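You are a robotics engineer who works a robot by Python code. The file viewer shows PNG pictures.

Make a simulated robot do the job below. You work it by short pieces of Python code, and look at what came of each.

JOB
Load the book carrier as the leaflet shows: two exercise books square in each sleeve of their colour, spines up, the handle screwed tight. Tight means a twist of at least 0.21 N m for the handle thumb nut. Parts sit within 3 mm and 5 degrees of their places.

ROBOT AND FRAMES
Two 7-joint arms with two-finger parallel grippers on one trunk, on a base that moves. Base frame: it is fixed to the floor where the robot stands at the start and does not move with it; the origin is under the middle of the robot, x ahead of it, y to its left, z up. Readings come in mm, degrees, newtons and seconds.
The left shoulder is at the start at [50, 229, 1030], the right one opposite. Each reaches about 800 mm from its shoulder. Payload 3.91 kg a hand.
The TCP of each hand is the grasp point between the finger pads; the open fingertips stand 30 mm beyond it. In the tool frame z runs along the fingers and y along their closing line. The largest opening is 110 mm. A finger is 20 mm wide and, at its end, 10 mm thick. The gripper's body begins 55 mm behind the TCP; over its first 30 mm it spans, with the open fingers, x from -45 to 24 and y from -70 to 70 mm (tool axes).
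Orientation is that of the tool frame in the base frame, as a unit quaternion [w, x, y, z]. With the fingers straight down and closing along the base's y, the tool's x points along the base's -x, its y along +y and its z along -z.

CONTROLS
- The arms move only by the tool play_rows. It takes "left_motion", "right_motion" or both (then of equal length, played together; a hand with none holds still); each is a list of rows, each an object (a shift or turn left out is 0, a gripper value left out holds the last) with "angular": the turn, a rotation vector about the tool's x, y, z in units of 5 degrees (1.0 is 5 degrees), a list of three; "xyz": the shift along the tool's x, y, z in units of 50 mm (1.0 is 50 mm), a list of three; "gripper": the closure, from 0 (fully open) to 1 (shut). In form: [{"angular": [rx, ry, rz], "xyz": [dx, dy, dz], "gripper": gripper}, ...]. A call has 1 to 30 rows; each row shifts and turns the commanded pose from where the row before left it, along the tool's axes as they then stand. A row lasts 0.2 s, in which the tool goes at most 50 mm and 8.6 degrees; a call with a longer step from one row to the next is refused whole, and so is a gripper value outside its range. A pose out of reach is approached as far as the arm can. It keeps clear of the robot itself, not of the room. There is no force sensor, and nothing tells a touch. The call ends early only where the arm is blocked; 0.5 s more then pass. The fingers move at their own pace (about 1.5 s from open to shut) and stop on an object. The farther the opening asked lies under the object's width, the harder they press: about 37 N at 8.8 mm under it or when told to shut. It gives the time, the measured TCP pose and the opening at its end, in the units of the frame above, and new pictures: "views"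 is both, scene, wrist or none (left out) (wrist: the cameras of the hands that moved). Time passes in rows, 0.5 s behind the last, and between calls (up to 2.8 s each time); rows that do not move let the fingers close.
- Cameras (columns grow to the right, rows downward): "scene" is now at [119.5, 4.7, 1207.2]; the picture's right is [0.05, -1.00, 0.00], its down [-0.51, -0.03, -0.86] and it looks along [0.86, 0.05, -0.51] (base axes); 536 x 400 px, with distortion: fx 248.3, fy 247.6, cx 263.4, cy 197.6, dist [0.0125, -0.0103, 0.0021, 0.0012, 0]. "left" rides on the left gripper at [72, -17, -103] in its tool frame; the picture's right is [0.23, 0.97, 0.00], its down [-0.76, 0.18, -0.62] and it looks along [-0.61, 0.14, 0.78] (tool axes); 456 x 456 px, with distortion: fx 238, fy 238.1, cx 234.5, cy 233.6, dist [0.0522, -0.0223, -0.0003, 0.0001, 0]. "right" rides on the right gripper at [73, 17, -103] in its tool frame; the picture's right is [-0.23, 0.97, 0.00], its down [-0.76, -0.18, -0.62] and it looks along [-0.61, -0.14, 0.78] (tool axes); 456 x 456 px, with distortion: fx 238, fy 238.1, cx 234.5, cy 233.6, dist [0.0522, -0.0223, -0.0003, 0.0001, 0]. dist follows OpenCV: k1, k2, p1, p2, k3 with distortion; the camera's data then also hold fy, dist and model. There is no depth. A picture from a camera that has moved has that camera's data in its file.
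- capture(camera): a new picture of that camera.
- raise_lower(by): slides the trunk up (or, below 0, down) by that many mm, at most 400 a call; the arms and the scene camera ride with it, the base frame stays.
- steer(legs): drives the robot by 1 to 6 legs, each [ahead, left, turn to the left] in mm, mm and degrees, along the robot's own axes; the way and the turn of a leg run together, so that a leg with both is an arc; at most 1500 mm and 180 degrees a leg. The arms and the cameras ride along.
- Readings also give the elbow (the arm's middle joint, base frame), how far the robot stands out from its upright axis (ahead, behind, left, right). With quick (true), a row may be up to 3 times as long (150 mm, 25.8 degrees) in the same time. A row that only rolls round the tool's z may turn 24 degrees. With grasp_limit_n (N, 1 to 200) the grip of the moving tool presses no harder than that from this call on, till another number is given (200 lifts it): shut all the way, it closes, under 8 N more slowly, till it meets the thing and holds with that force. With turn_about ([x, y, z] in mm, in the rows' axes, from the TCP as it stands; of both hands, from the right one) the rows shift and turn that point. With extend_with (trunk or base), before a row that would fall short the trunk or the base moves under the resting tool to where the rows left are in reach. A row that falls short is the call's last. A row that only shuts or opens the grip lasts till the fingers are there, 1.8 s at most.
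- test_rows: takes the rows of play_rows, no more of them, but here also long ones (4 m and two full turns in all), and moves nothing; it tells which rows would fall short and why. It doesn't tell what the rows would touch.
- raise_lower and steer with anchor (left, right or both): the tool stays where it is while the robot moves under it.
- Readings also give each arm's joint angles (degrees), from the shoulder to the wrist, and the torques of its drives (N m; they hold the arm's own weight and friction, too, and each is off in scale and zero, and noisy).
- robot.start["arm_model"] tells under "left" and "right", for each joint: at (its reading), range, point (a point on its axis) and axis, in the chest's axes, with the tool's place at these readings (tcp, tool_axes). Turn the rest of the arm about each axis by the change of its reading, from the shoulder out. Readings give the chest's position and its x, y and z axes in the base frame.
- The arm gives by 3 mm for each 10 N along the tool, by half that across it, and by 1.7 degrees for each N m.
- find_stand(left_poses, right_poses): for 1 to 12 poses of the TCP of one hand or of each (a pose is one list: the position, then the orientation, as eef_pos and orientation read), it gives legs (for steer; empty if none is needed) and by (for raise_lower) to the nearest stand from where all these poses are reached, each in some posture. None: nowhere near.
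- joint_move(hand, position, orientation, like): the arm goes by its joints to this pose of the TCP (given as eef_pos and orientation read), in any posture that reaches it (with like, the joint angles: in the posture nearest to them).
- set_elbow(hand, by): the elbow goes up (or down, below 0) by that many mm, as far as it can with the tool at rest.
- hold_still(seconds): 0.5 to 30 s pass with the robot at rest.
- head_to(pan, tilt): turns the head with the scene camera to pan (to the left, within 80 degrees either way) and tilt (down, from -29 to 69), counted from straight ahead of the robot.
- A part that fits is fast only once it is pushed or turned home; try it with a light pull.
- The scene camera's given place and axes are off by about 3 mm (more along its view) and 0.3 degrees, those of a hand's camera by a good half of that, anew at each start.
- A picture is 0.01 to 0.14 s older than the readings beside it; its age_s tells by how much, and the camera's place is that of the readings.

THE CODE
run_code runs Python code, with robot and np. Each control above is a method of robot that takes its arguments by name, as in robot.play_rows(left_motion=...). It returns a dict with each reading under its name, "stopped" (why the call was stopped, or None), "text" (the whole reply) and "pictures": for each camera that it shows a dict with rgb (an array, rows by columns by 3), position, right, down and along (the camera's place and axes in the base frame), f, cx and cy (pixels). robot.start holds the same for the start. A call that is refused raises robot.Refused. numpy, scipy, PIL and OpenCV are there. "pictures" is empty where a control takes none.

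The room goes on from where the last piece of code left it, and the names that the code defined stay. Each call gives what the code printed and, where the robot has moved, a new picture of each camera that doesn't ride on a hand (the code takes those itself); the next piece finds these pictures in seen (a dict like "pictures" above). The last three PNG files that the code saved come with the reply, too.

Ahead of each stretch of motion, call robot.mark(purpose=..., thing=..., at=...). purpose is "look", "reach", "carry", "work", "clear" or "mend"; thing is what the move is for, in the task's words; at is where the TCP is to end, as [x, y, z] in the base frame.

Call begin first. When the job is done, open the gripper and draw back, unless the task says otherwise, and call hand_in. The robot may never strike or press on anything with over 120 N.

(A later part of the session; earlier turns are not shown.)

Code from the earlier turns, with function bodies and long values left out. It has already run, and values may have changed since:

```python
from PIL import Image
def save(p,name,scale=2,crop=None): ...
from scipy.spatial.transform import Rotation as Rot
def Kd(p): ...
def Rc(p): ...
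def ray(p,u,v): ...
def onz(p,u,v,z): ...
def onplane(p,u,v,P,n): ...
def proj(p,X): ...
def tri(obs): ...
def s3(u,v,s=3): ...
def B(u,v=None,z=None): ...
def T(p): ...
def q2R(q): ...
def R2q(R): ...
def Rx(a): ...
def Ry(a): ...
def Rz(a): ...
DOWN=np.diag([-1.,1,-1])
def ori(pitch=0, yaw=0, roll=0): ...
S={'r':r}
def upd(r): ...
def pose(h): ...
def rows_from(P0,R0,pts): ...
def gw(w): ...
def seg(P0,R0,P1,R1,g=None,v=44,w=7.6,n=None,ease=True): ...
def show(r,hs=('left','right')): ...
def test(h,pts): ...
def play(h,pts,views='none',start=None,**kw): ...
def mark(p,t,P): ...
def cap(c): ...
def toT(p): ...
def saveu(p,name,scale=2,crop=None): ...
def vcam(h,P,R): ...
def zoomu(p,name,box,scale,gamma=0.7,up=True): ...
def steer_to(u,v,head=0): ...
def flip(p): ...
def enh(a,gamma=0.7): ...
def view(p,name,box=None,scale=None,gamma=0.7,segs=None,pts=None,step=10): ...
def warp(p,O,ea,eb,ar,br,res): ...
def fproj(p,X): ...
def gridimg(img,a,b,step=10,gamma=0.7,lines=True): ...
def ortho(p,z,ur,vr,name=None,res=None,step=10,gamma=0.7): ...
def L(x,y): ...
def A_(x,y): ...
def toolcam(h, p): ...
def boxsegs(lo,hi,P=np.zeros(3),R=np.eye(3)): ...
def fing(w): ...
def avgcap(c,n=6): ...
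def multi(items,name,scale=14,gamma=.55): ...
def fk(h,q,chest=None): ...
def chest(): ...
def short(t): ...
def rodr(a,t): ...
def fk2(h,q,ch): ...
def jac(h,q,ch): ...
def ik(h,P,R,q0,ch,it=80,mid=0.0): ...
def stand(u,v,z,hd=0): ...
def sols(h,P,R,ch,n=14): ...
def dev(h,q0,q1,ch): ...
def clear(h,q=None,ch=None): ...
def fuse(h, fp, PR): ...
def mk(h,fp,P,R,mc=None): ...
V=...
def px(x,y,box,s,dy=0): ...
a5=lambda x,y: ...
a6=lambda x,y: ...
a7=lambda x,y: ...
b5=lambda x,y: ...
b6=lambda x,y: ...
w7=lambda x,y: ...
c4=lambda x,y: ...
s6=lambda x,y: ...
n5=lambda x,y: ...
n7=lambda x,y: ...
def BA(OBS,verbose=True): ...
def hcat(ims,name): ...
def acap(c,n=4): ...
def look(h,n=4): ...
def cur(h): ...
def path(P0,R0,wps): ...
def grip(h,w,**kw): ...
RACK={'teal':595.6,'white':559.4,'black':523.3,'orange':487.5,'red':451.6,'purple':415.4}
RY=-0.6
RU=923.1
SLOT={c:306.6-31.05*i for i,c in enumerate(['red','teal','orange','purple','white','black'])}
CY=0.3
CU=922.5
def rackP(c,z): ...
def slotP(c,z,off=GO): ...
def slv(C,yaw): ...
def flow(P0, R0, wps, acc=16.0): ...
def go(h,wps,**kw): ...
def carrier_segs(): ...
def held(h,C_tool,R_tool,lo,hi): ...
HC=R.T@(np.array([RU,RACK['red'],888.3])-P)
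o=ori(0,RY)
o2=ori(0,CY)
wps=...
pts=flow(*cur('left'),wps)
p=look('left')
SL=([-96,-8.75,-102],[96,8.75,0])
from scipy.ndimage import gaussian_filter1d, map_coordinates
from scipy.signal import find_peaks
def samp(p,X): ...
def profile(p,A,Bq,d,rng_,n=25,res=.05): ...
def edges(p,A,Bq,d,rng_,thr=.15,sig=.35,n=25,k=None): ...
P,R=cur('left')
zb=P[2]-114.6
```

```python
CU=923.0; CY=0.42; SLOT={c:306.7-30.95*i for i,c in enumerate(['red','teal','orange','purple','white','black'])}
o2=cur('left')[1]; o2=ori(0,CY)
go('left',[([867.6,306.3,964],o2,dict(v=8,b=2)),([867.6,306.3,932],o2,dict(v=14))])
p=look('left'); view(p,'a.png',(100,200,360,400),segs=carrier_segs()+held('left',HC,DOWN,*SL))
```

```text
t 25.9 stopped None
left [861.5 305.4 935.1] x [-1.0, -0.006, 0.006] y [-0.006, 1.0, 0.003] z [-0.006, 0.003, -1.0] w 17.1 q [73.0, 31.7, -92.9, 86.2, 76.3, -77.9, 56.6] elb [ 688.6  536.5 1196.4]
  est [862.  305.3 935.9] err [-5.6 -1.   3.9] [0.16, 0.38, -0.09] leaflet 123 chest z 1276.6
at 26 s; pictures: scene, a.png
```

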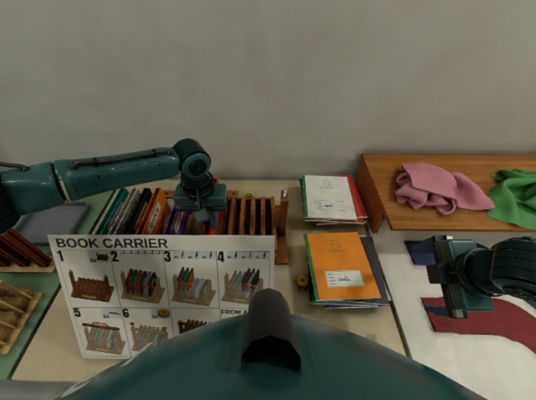

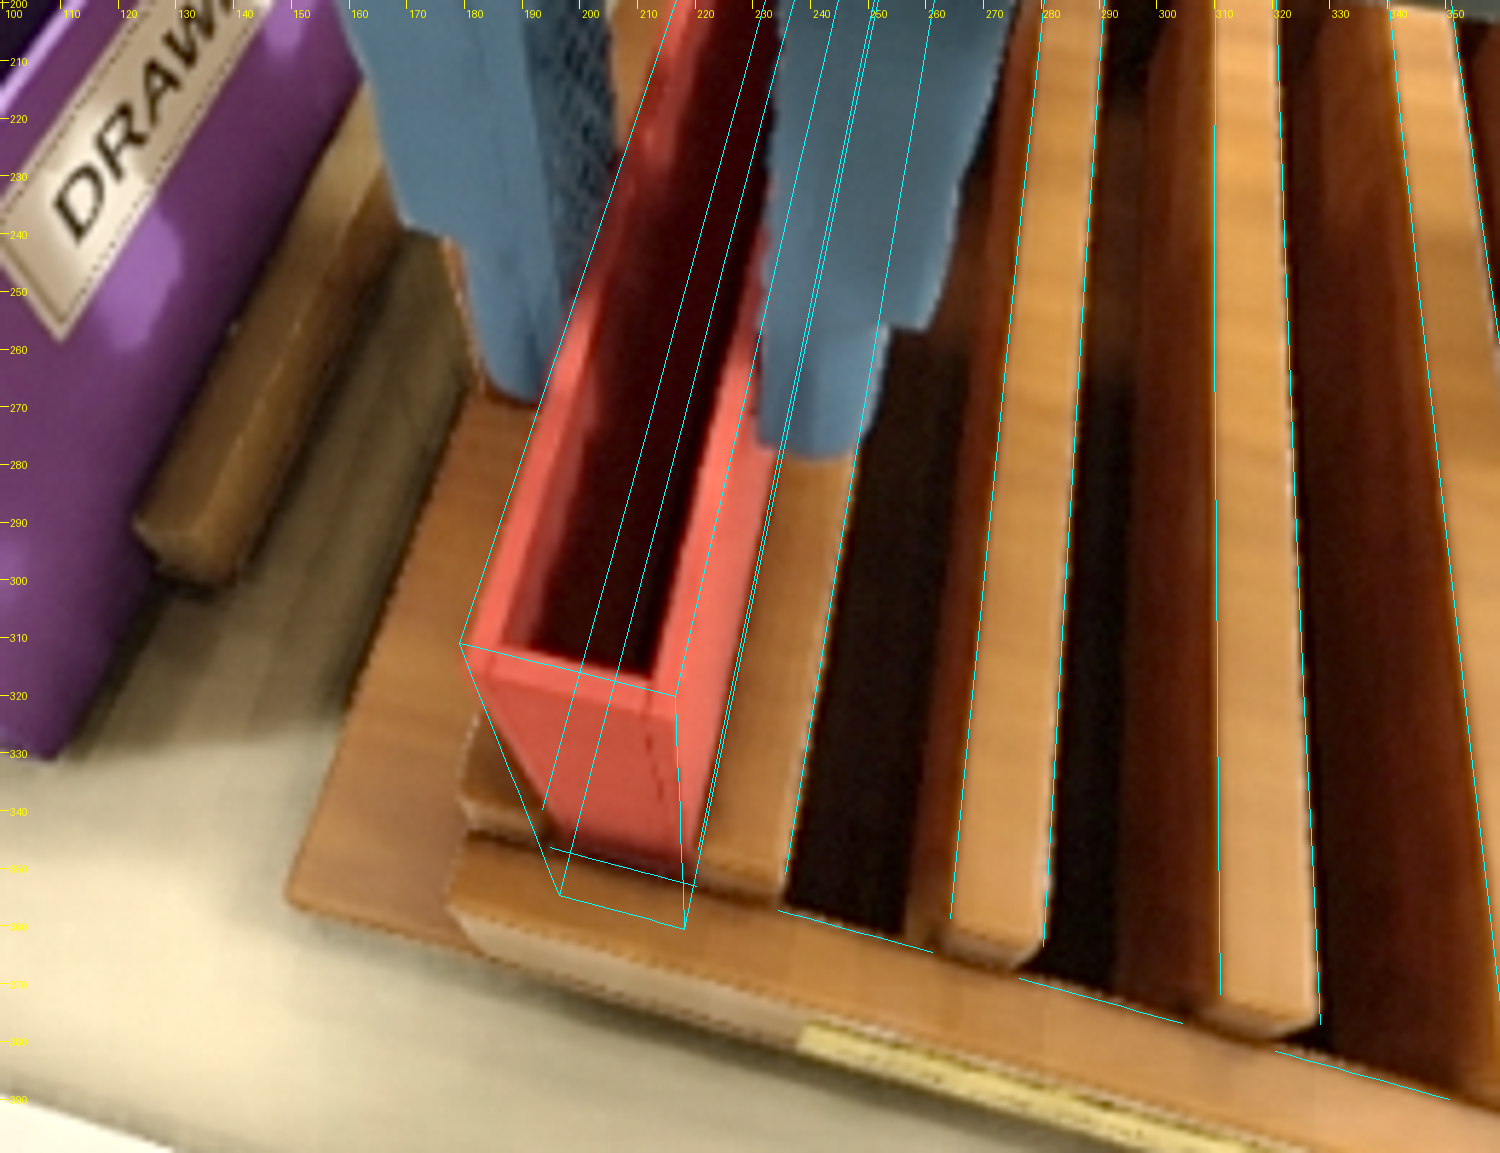

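```python
V['c2']=p; P,R=cur('left'); print(S['r']['left_joint torques'])
vr=P[1]-8.75-0.2
print('near top R',onplane(p,*px(677,721,(100,200),5.77),[0,vr,0],[0,1,0]),'near top L',onplane(p,*px(465,674,(100,200),5.77),[0,vr+17.5,0],[0,1,0]))
img,a,b=warp(p,[0,vr,0],[1,0,0],[0,0,1],(800,960),(950,800),.15); gridimg(img,a,b).save('a.png')
img,a,b=warp(p,[0,vr+17.5,0],[1,0,0],[0,0,1],(800,960),(950,800),.15); gridimg(img,a,b).save('b.png')
s=acap('scene'); view(s,'c.png',(170,160,260,250),12,segs=carrier_segs())
```

```text
[12.79, -0.72, 7.3, -2.9, -1.78, 1.88, -0.23]
near top R [822.5 296.3 916.8] near top L [821.6 313.8 918.3]
at 26 s; pictures: a.png, b.png, c.png
```

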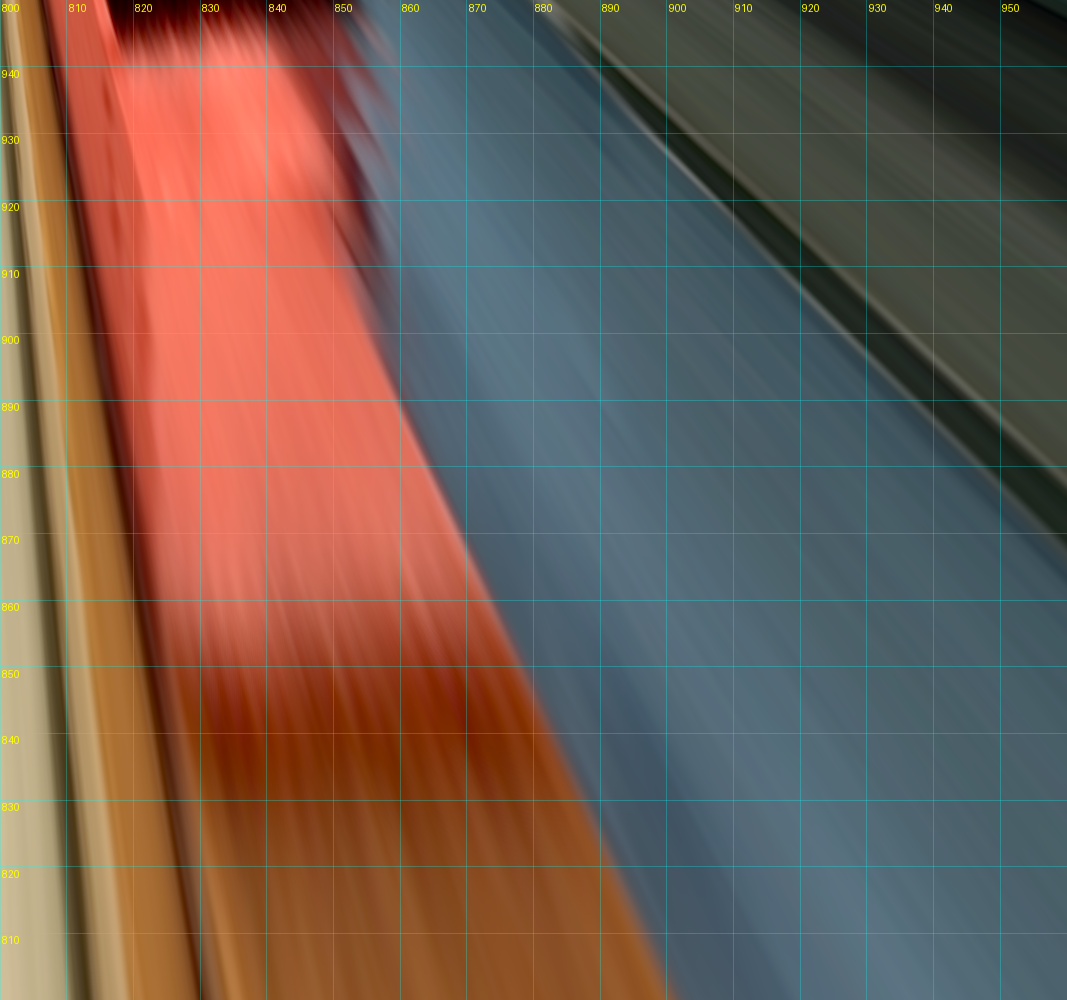

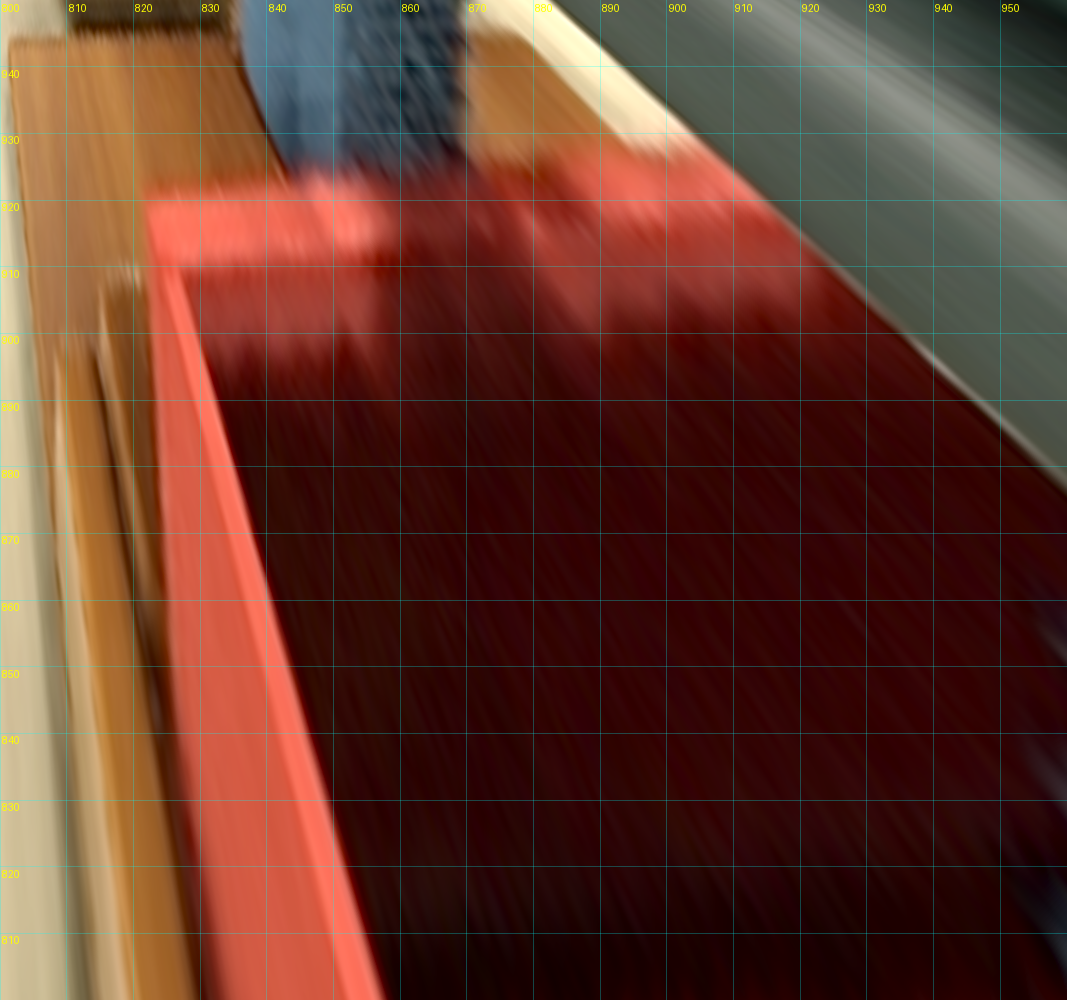

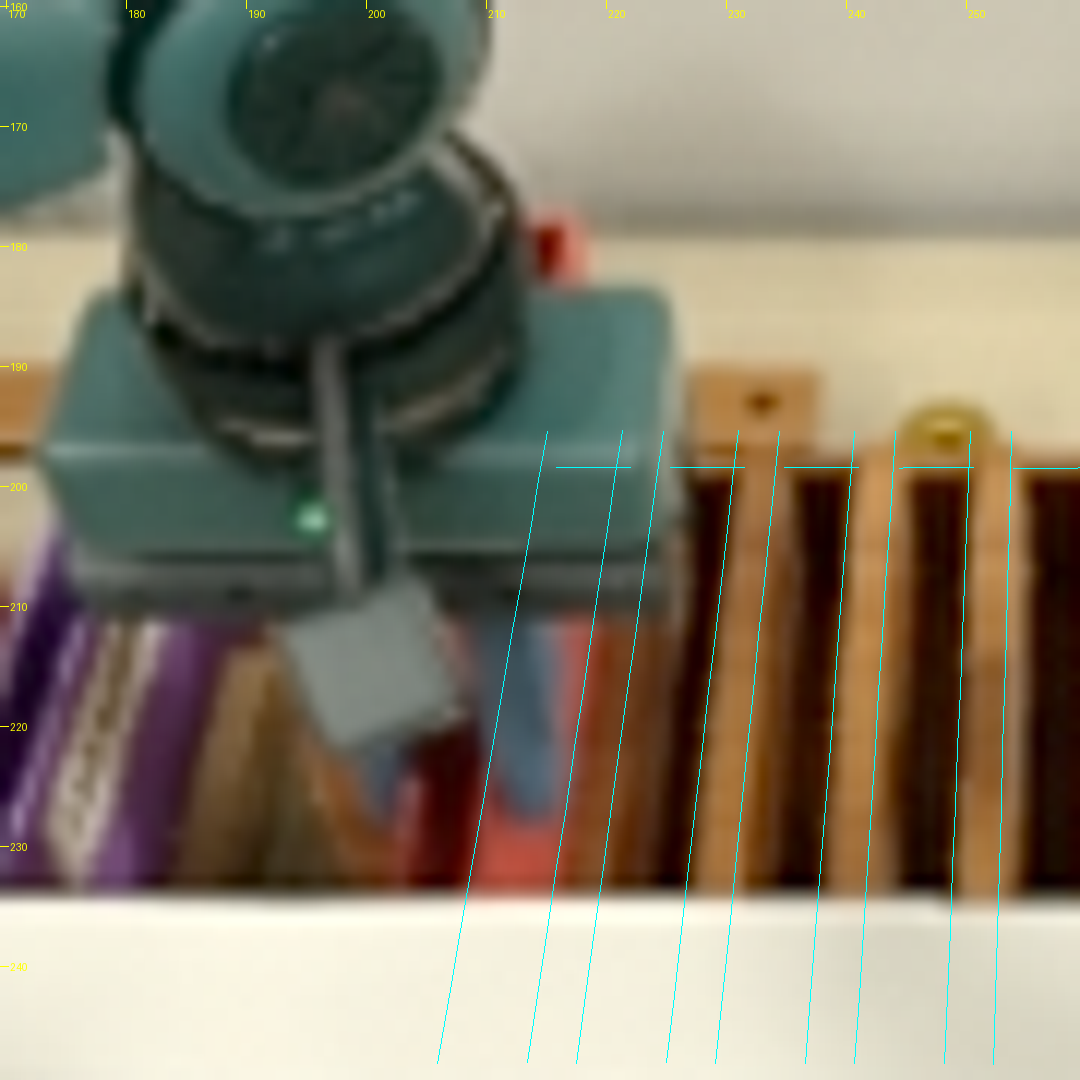

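```python
vl=vr+17.5
for z in (912,895,878,860): print(z,edges(p,[0,vl,z-4],[0,vl,z+4],[1,0,0],(816,832),k=2,sig=.2))
CU=922.4
P,R=cur('left')
Rs=Rz(CY)@Ry(-3.9); Nb=np.array([828.2,P[1]-.25,819.3])     # sleeve axes and its near bottom corner
Nt=R.T@(Nb-P); Rst=R.T@Rs
def tool_for(N,tilt,Nt,Rst,yaw=None):
    Rw=Rz(CY if yaw is None else yaw)@Ry(-tilt)@Rst.T; return np.array(N,float)-Rw@Nt,Rw
vN=SLOT['red']-96*np.sin(np.radians(CY))
w1=tool_for([826.0,vN,822],3.9,Nt,Rst); w2=tool_for([825.5,vN,823],1.0,Nt,Rst); w3=tool_for([826.0,vN,815],0,Nt,Rst)
print(w1[0],w2[0],w3[0])
C=(np.array([867.6,306.3,932]),o2)
mark('mend','red sleeve',w3[0])
pts=seg(*C,*w1,n=2,ease=False)+seg(*w1,*w2,n=3,ease=False)+seg(*w2,*w3,n=2,ease=False)
r=play('left',pts,start=C); print(cur('left')[0],r['left_joint torques'])
p=look('left'); P,R=cur('left')
view(p,'a.png',(100,200,360,400),segs=carrier_segs()+boxsegs([0,-8.75,0],[191.7,8.75,102],P+R@Nt,R@Rst))
```

```text
912 [(818.9, 8), (822.1, 14)]
895 [(823.0, 43), (831.25, -39)]
878 [(818.05, 23), (823.95, 49)]
860 [(819.3, -19), (825.1, 36)]
[859.8 306.2 938.6] [865.2 306.3 937.7] [867.7 306.3 929. ]
t 27.8 stopped None
left [869.  306.3 930.5] x [-0.997, -0.004, 0.073] y [-0.004, 1.0, 0.001] z [-0.073, 0.001, -0.997] w 17.0 q [72.5, 29.7, -92.0, 81.0, 79.6, -79.8, 52.7] elb [ 690.3  528.1 1192. ]
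[869.1 305.8 930.6] [12.41, -0.76, 6.49, -0.01, -0.09, 0.08, -0.18]
at 28 s; pictures: scene, a.png
```

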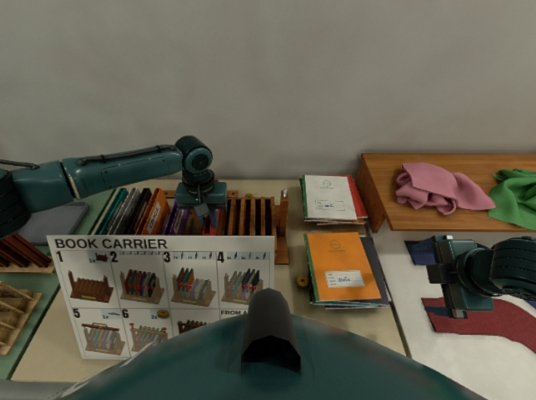

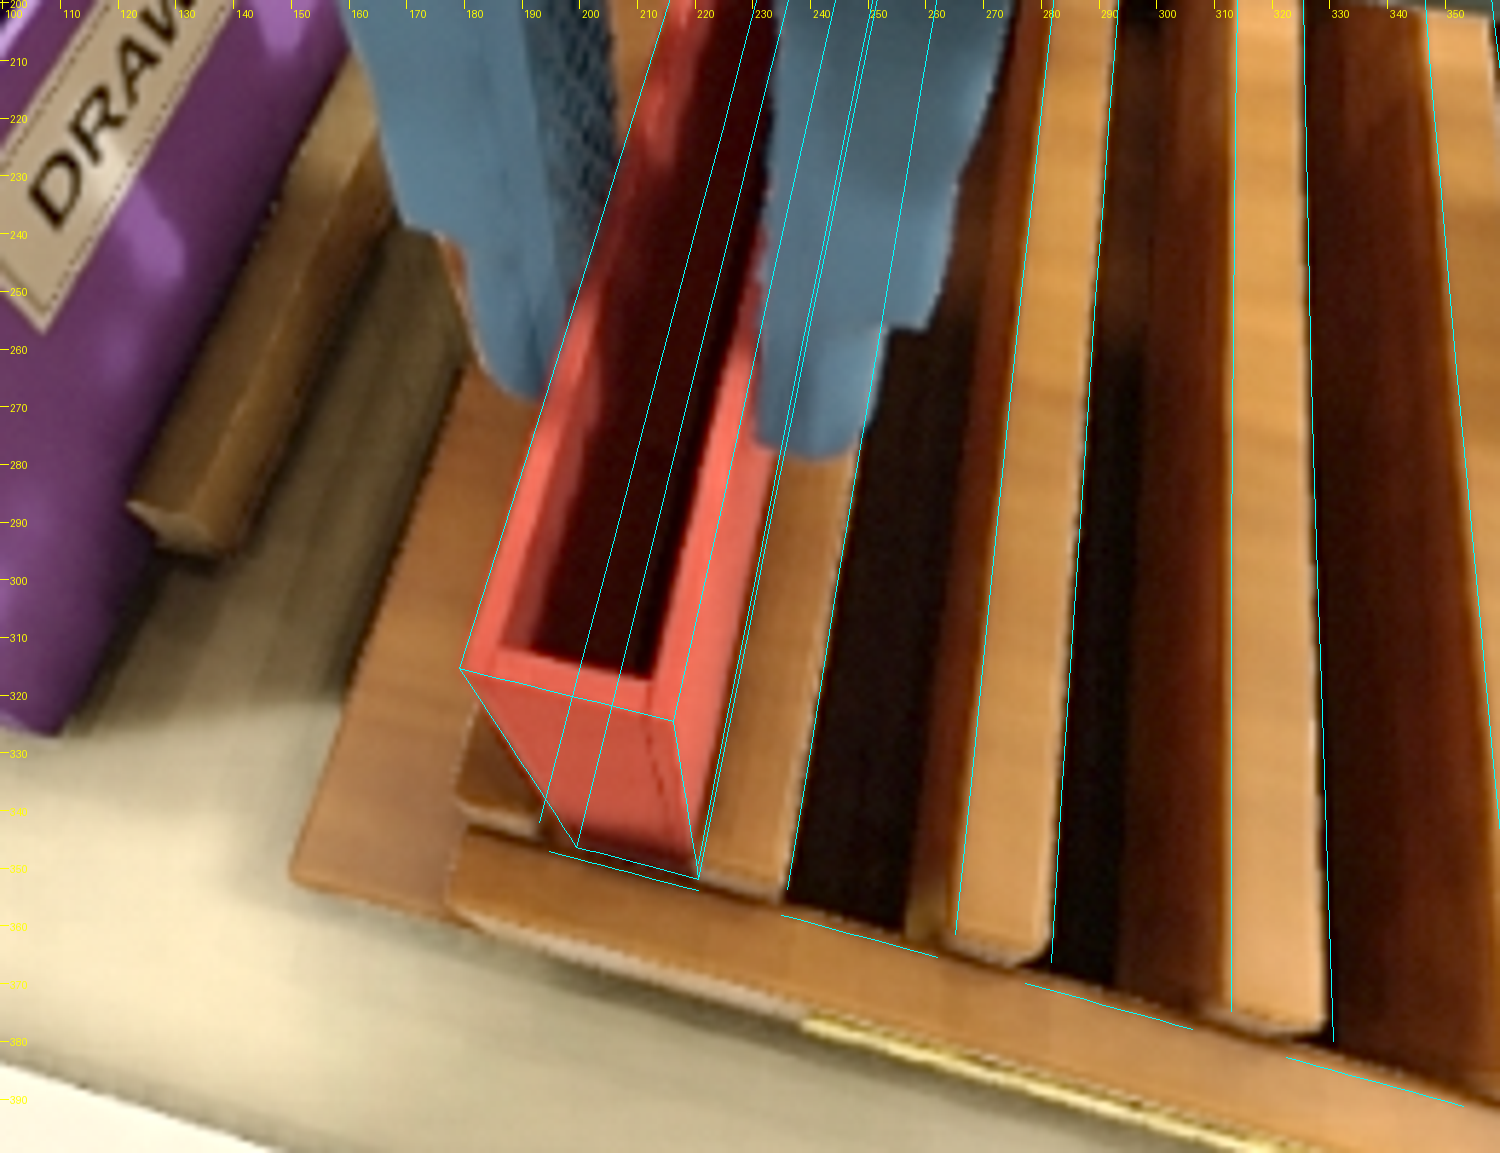

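```python
CMD={'left':cur('left'),'right':cur('right')}
def blend(h,k=.4):
    P,R=cur(h); C,Rc_=CMD[h]; CMD[h]=(C+k*(P-C),Rc_@Rot.from_rotvec(k*Rot.from_matrix(Rc_.T@R).as_rotvec()).as_matrix())
def report(h,r):
    P,R=cur(h); C,Rc_=CMD[h]
    print(h,'t',r['time'],'est',P,'err',np.round(P-C,1),np.round(np.degrees(Rot.from_matrix(R@Rc_.T).as_rotvec()),2).tolist(),'w',r[h+'_grip_width'],'tq',r[h+'_joint torques'],'q',np.round(r[h+'_joint angles']).astype(int).tolist(),'leaf',clear(h),'chest',r['chest position'][2])
def run(pl_,k=.4,**kw):
    # pl_: {hand: list of (P,R,g)}; shorter lists are padded with still rows
    n=max(len(v) for v in pl_.values()); rows={}
    for h,pts in pl_.items():
        pts=list(pts)+[(pts[-1][0],pts[-1][1],None)]*(n-len(pts)); rows[h]=rows_from(*CMD[h],pts)
    for i in range(0,n,30):
        r=upd(robot.play_rows(**{h+'_motion':rows[h][i:i+30] for h in rows},**kw))
        if r['stopped']:
            print('STOPPED',r['text'])
            for h in pl_: CMD[h]=cur(h)
            raise RuntimeError('stopped')
    for h,pts in pl_.items():
        CMD[h]=(pts[-1][0],pts[-1][1]); report(h,r)
        if k: blend(h,k)
    return r
def go(h,wps,k=.4,acc=16,**kw): return run({h:flow(*CMD[h],wps,acc=acc)},k=k,**kw)
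P,R=CMD['left']
mark('carry','red sleeve',P+[0,0,-28.5])
go('left',[(P+[-.3,0,-28.5],R,dict(v=12))],k=0)
p=look('left'); view(p,'a.png',(100,200,360,400),segs=slv([CU,SLOT['red'],891],CY))
```

```text
left t 28.8 est [868.9 305.5 908.7] err [ 0.1 -0.3  6.6] [0.09, 0.06, 0.04] w 17.0 tq [8.23, -0.8, 3.57, -0.56, -0.28, 0.98, -0.1] q [71, 28, -94, 78, 79, -77, 52] leaf 109 chest 1276.5
at 29 s; pictures: scene, a.png
```

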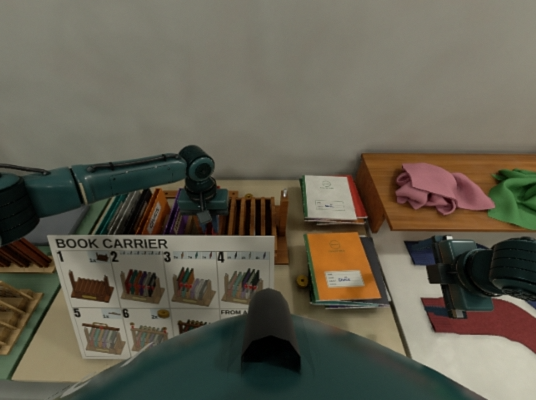

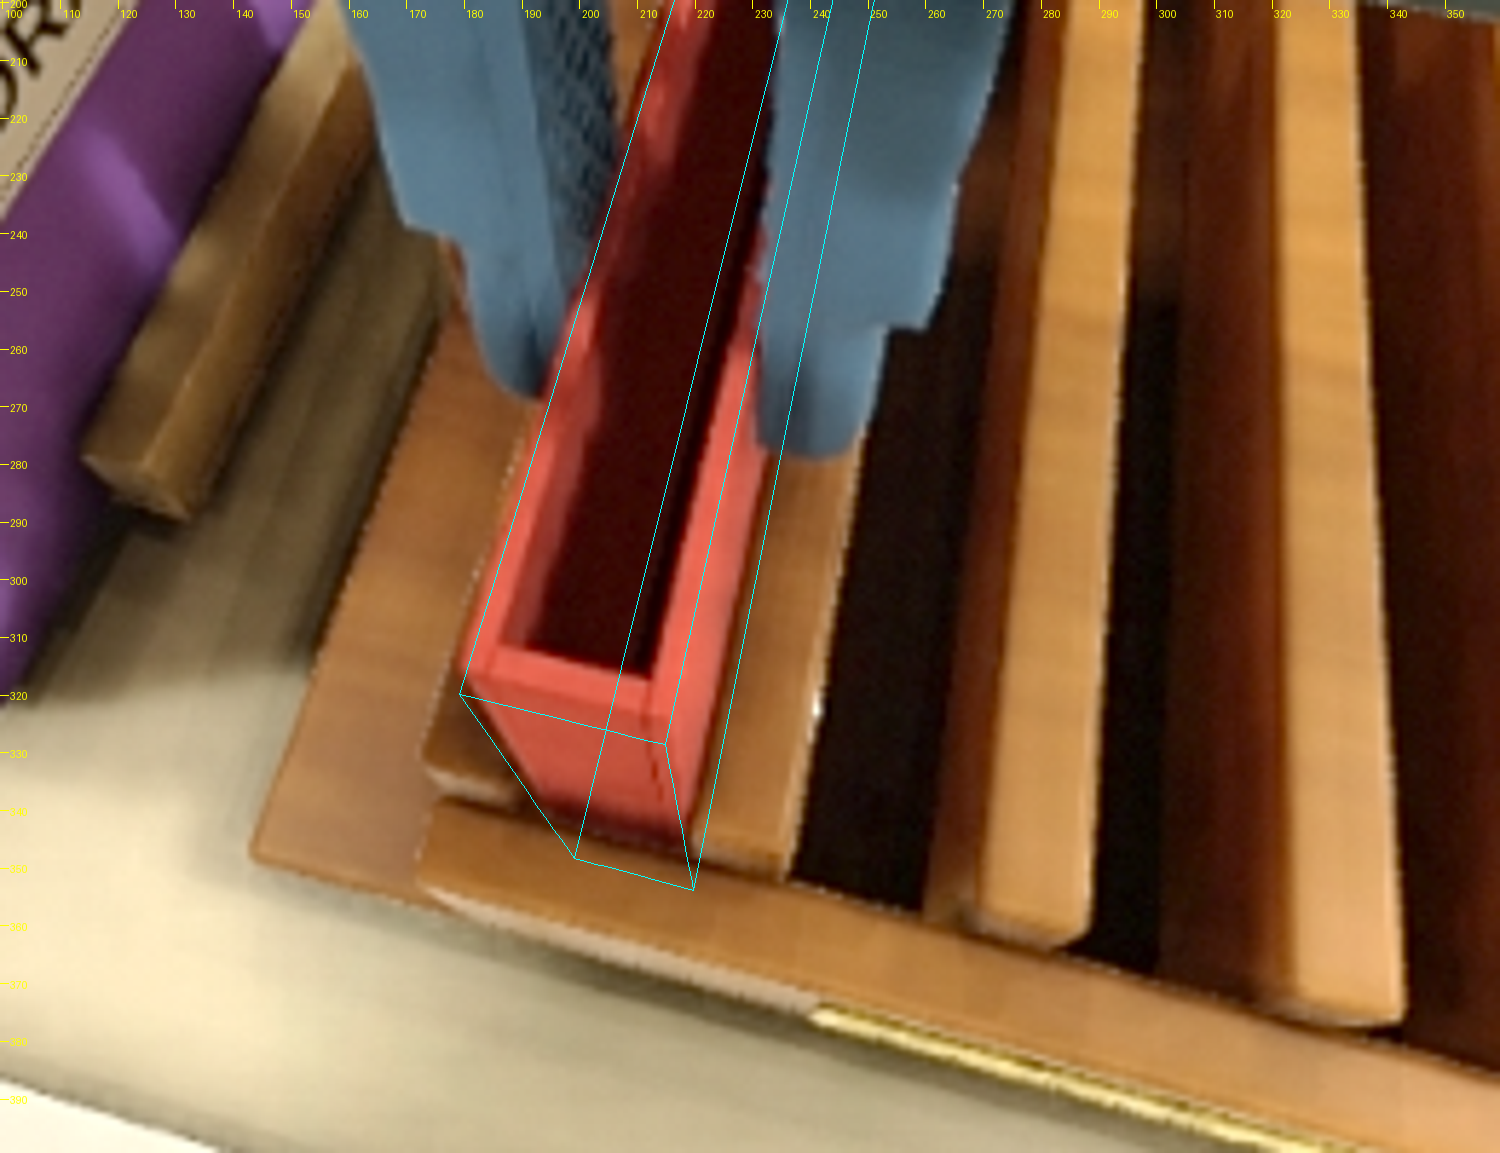

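```python
def wrench(h,tq,tq0,q=None):
    J,P,R,pts=jac(h,q if q is not None else S['r'][h+'_joint angles'],chest()); J=J.copy(); J[:3]/=1000
    W=np.diag(1/np.array([.5,.5,.4,.3,.08,.08,.06])); w=np.linalg.lstsq(W@J.T,-W@(np.array(tq)-tq0),rcond=None)[0]; return w
t0=np.array([12.41, -0.76, 6.49, -0.01, -0.09, 0.08, -0.18])
np.set_printoptions(precision=2)
print(wrench('left',S['r']['left_joint torques'],t0))
print(wrench('left',[12.79, -0.72, 7.3, -2.9, -1.78, 1.88, -0.23],t0))
np.set_printoptions(precision=1)
V['c3']=p
for z in (891,894,897,900): print(z,[onz(p,*px(*q,(100,200),5.77),z) for q in [(462,668),(675,718)]])
s=acap('scene'); view(s,'c.png',(170,160,260,250),12)
view(p,'a.png',(0,140,456,456))
```

```text
[ 0.23  0.51 11.51  0.44  0.61 -0.11]
[-13.75   2.44   9.02  -0.13  -0.27   0.06]
891 [array([828.3, 315.2, 891. ]), array([828.6, 297. , 891. ])]
894 [array([827.8, 314.5, 894. ]), array([828. , 296.7, 894. ])]
897 [array([827.2, 313.8, 897. ]), array([827.5, 296.5, 897. ])]
900 [array([826.7, 313.1, 900. ]), array([826.9, 296.2, 900. ])]
at 29 s; pictures: c.png, a.png
```

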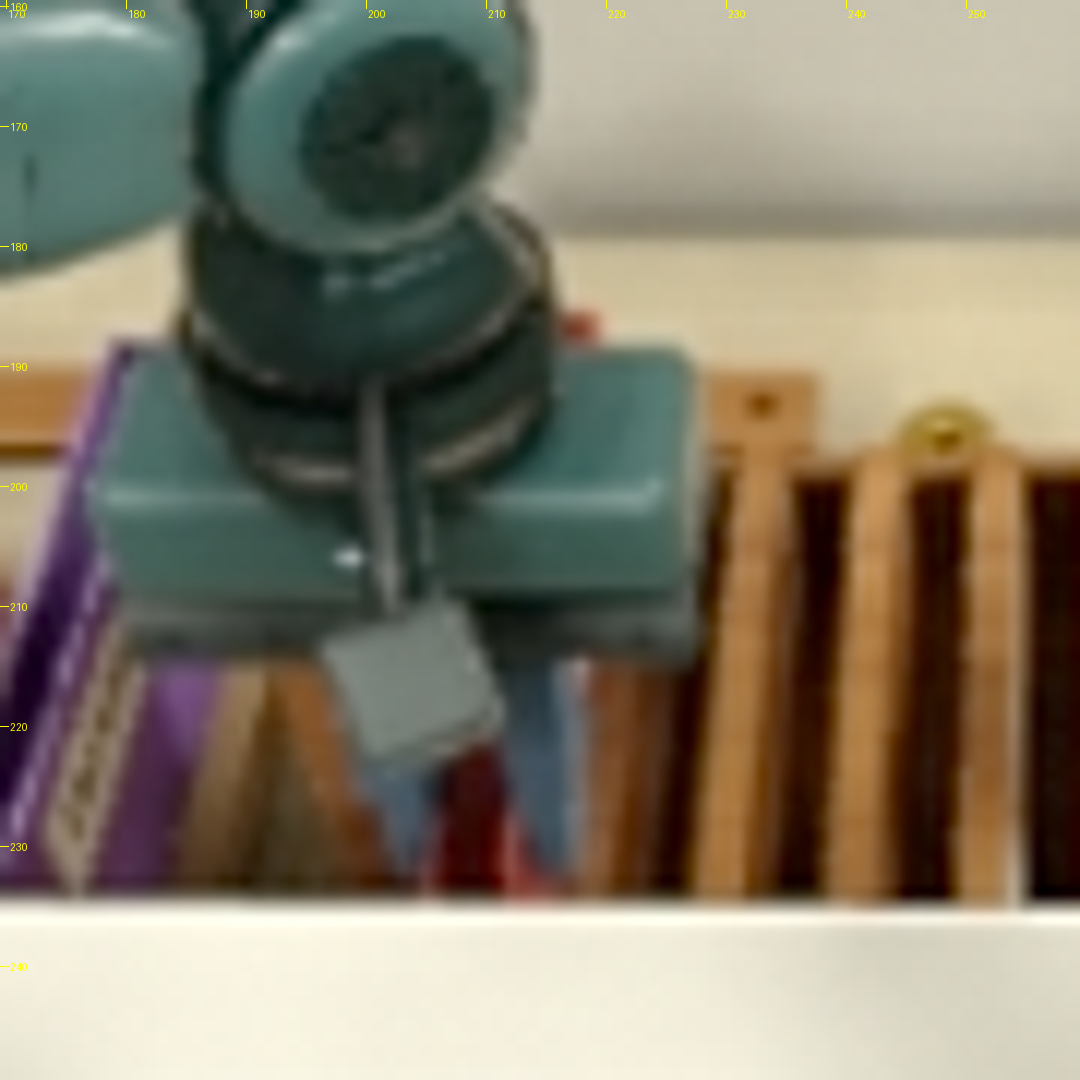

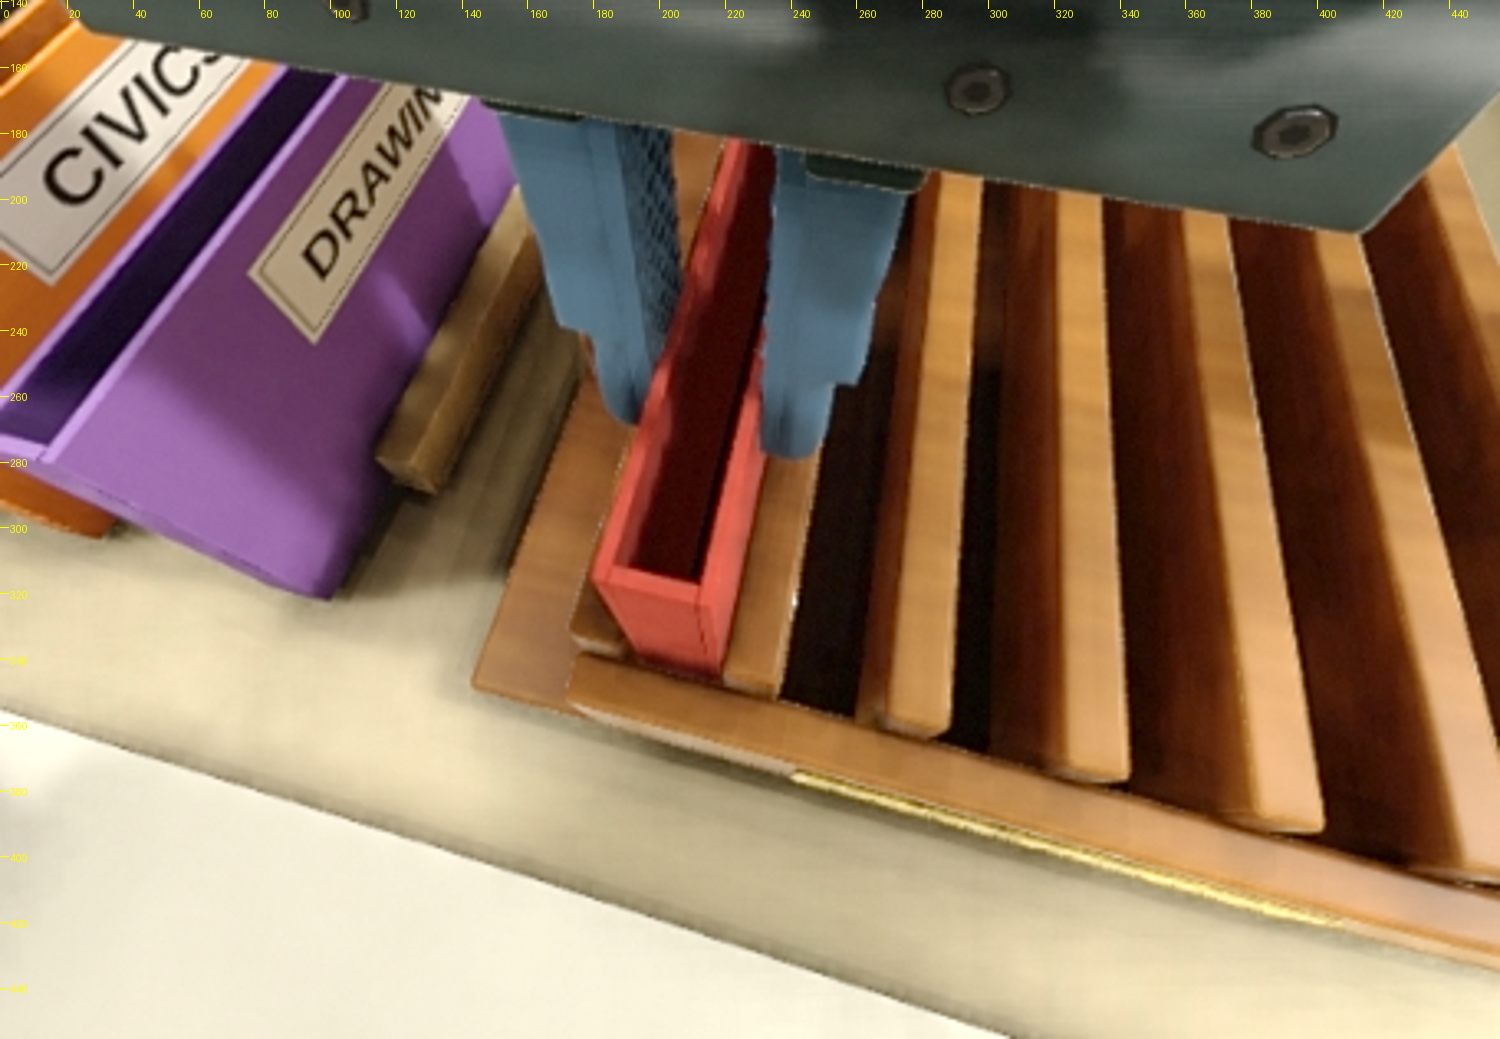

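```python
ims=[]
for nm in ('c1','c3'):
  for c in ('orange','purple'):
    img,a,b=warp(V[nm],[CU,SLOT[c]-10,0]+Rz(CY)@[-CU,0,0],Rz(CY)@[1,0,0],[0,0,1],(800,1040),(860,760),.3); ims.append(gridimg(img,a,b,gamma=.45))
o=Image.new('RGB',(1600,670))
for i,im in enumerate(ims): o.paste(im,((i%2)*800,(i//2)*335))
o.save('a.png')
print('base near-left',tri([(V['c1'],*px(326,958,(100,200),5.77)),(V['c3'],*px(250,860,(100,200),5.77)),(V['c2'],*px(285,905,(100,200),5.77))]))
```

```text
base near-left (array([815.9, 361.3, 784. ]), [0.1, 0.3, 0.4])
at 29 s; pictures: a.png
```

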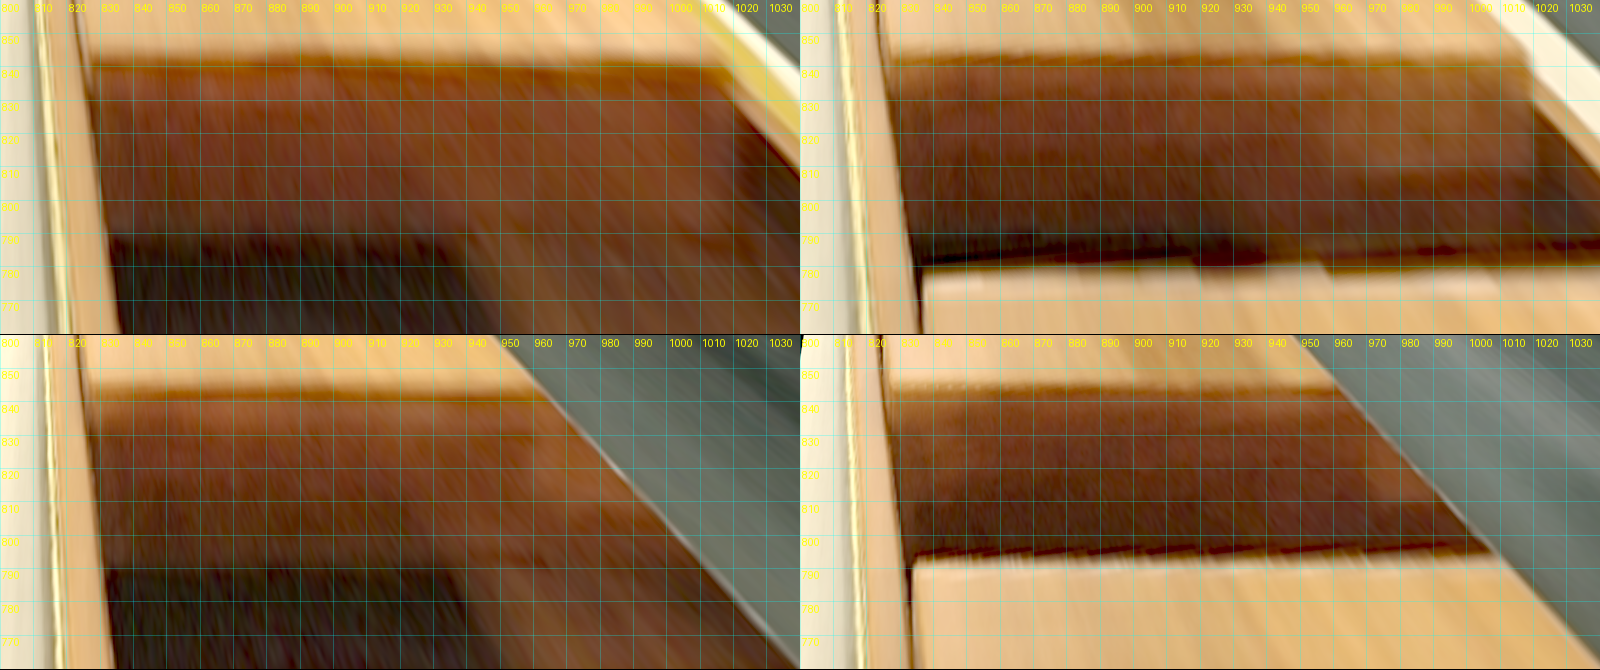

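```python
p=V['c3']
vp=RACK['purple']+1.0-8.75
img,a,b=warp(p,[0,vp,0],[1,0,0],[0,0,1],(800,960),(910,760),.2); i1=gridimg(img,a,b,gamma=.6)
img,a,b=warp(V['c1'],[0,vp,0],[1,0,0],[0,0,1],(800,960),(910,760),.2); i2=gridimg(img,a,b,gamma=.6)
hcat([i1,i2],'a.png')
view(p,'b.png',(165,295,245,360),18,segs=slv([CU+.6,SLOT['red']-.6,896.5],CY),step=5)
```

```text
at 29 s; pictures: a.png, b.png
```

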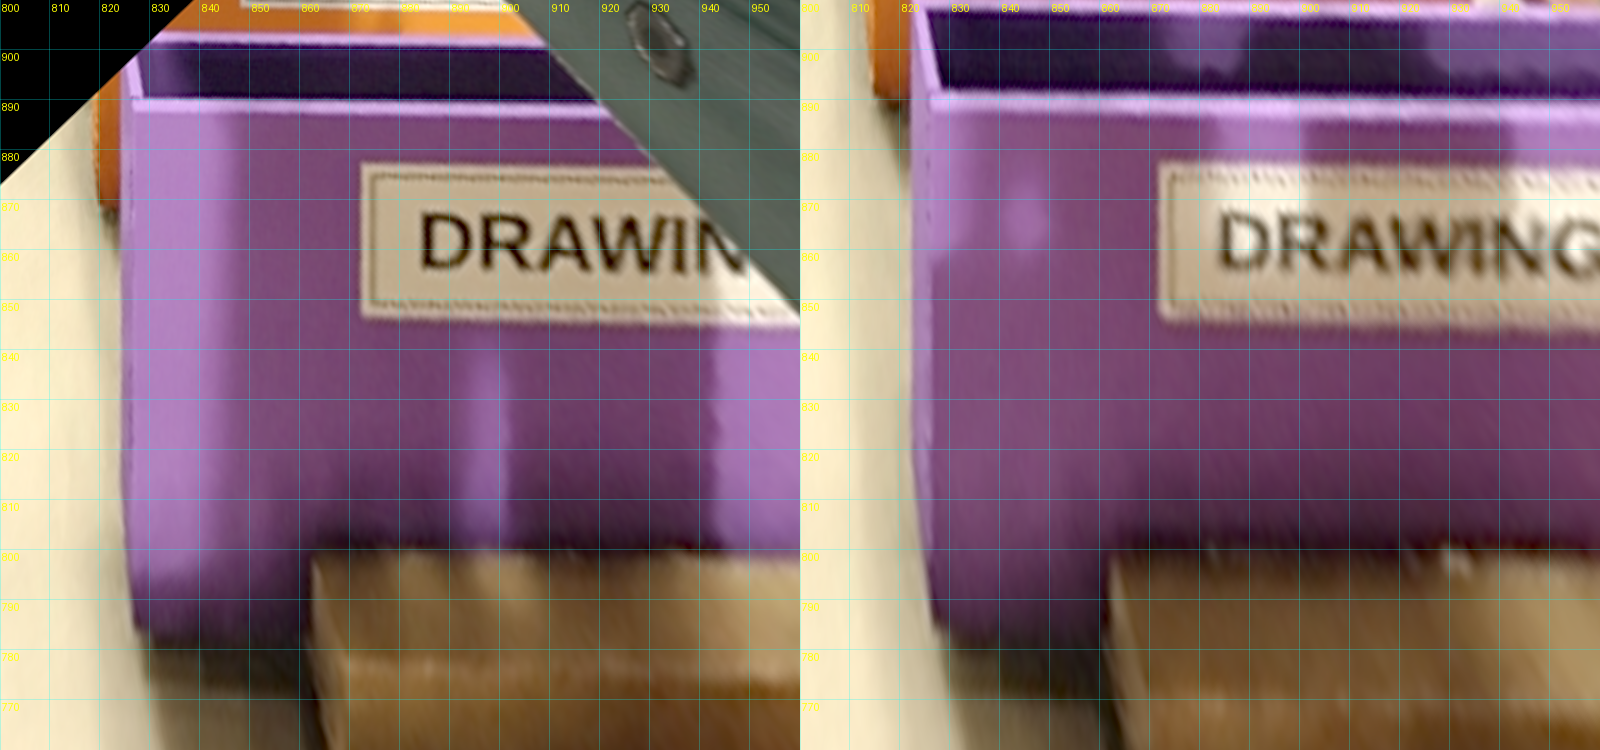

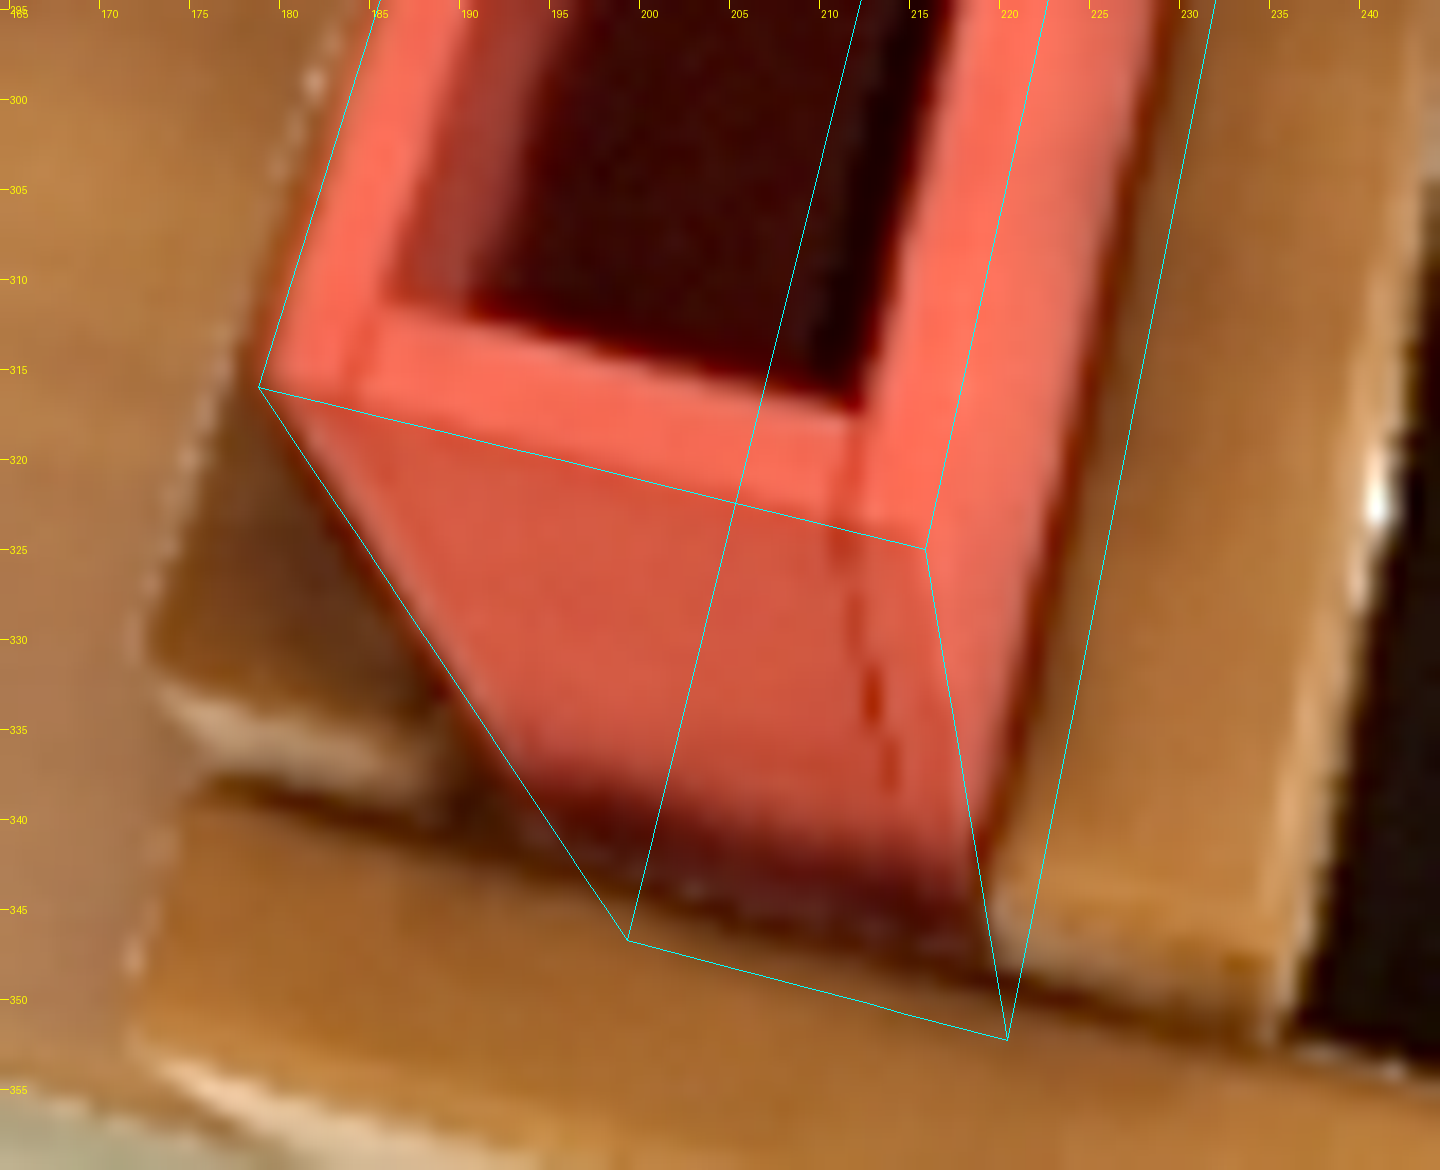

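```python
P,R=CMD['left']
mark('clear','red sleeve',slotP('red',965))
o=ori(0,RY)
pts=[(P+[0,0,4.5],R,None),(P+[0,0,4.5],R,gw(27)),(P+[0,0,4.5],R,None)]
pts+=flow(P+[0,0,4.5],R,[(P+[0,0,40],R,dict(b=15)),(slotP('red',975)+[0,8,0],o)])
run({'left':pts})
p=look('left'); V['c4']=p
view(p,'a.png',(130,200,330,400),segs=boxsegs([-96,-8.75,-104],[96,8.75,0],np.array([CU,SLOT['red'],895]),Rz(CY)))
for z in (893,895,897): print(z,edges(p,[835,0,z],[850,0,z],[0,1,0],(292,322)))
```

```text
left t 30.7 est [864.5 313.2 977.3] err [-0.9 -1.   2.3] [0.24, 0.01, -0.1] w 27.0 tq [12.43, -0.88, 6.81, 0.16, 0.04, -0.12, -0.09] q [76, 34, -91, 90, 79, -82, 56] leaf 152 chest 1276.3
893 [(296.15, -16), (297.7, 51), (300.6, -70), (313.7, 56), (316.1, -42)]
895 [(296.1, -16), (297.7, 52), (300.55, -70), (313.5, 56), (315.85, -42)]
897 [(296.1, -16), (297.7, 52), (300.5, -71), (313.3, 57), (315.65, -42)]
at 31 s; pictures: scene, a.png
```

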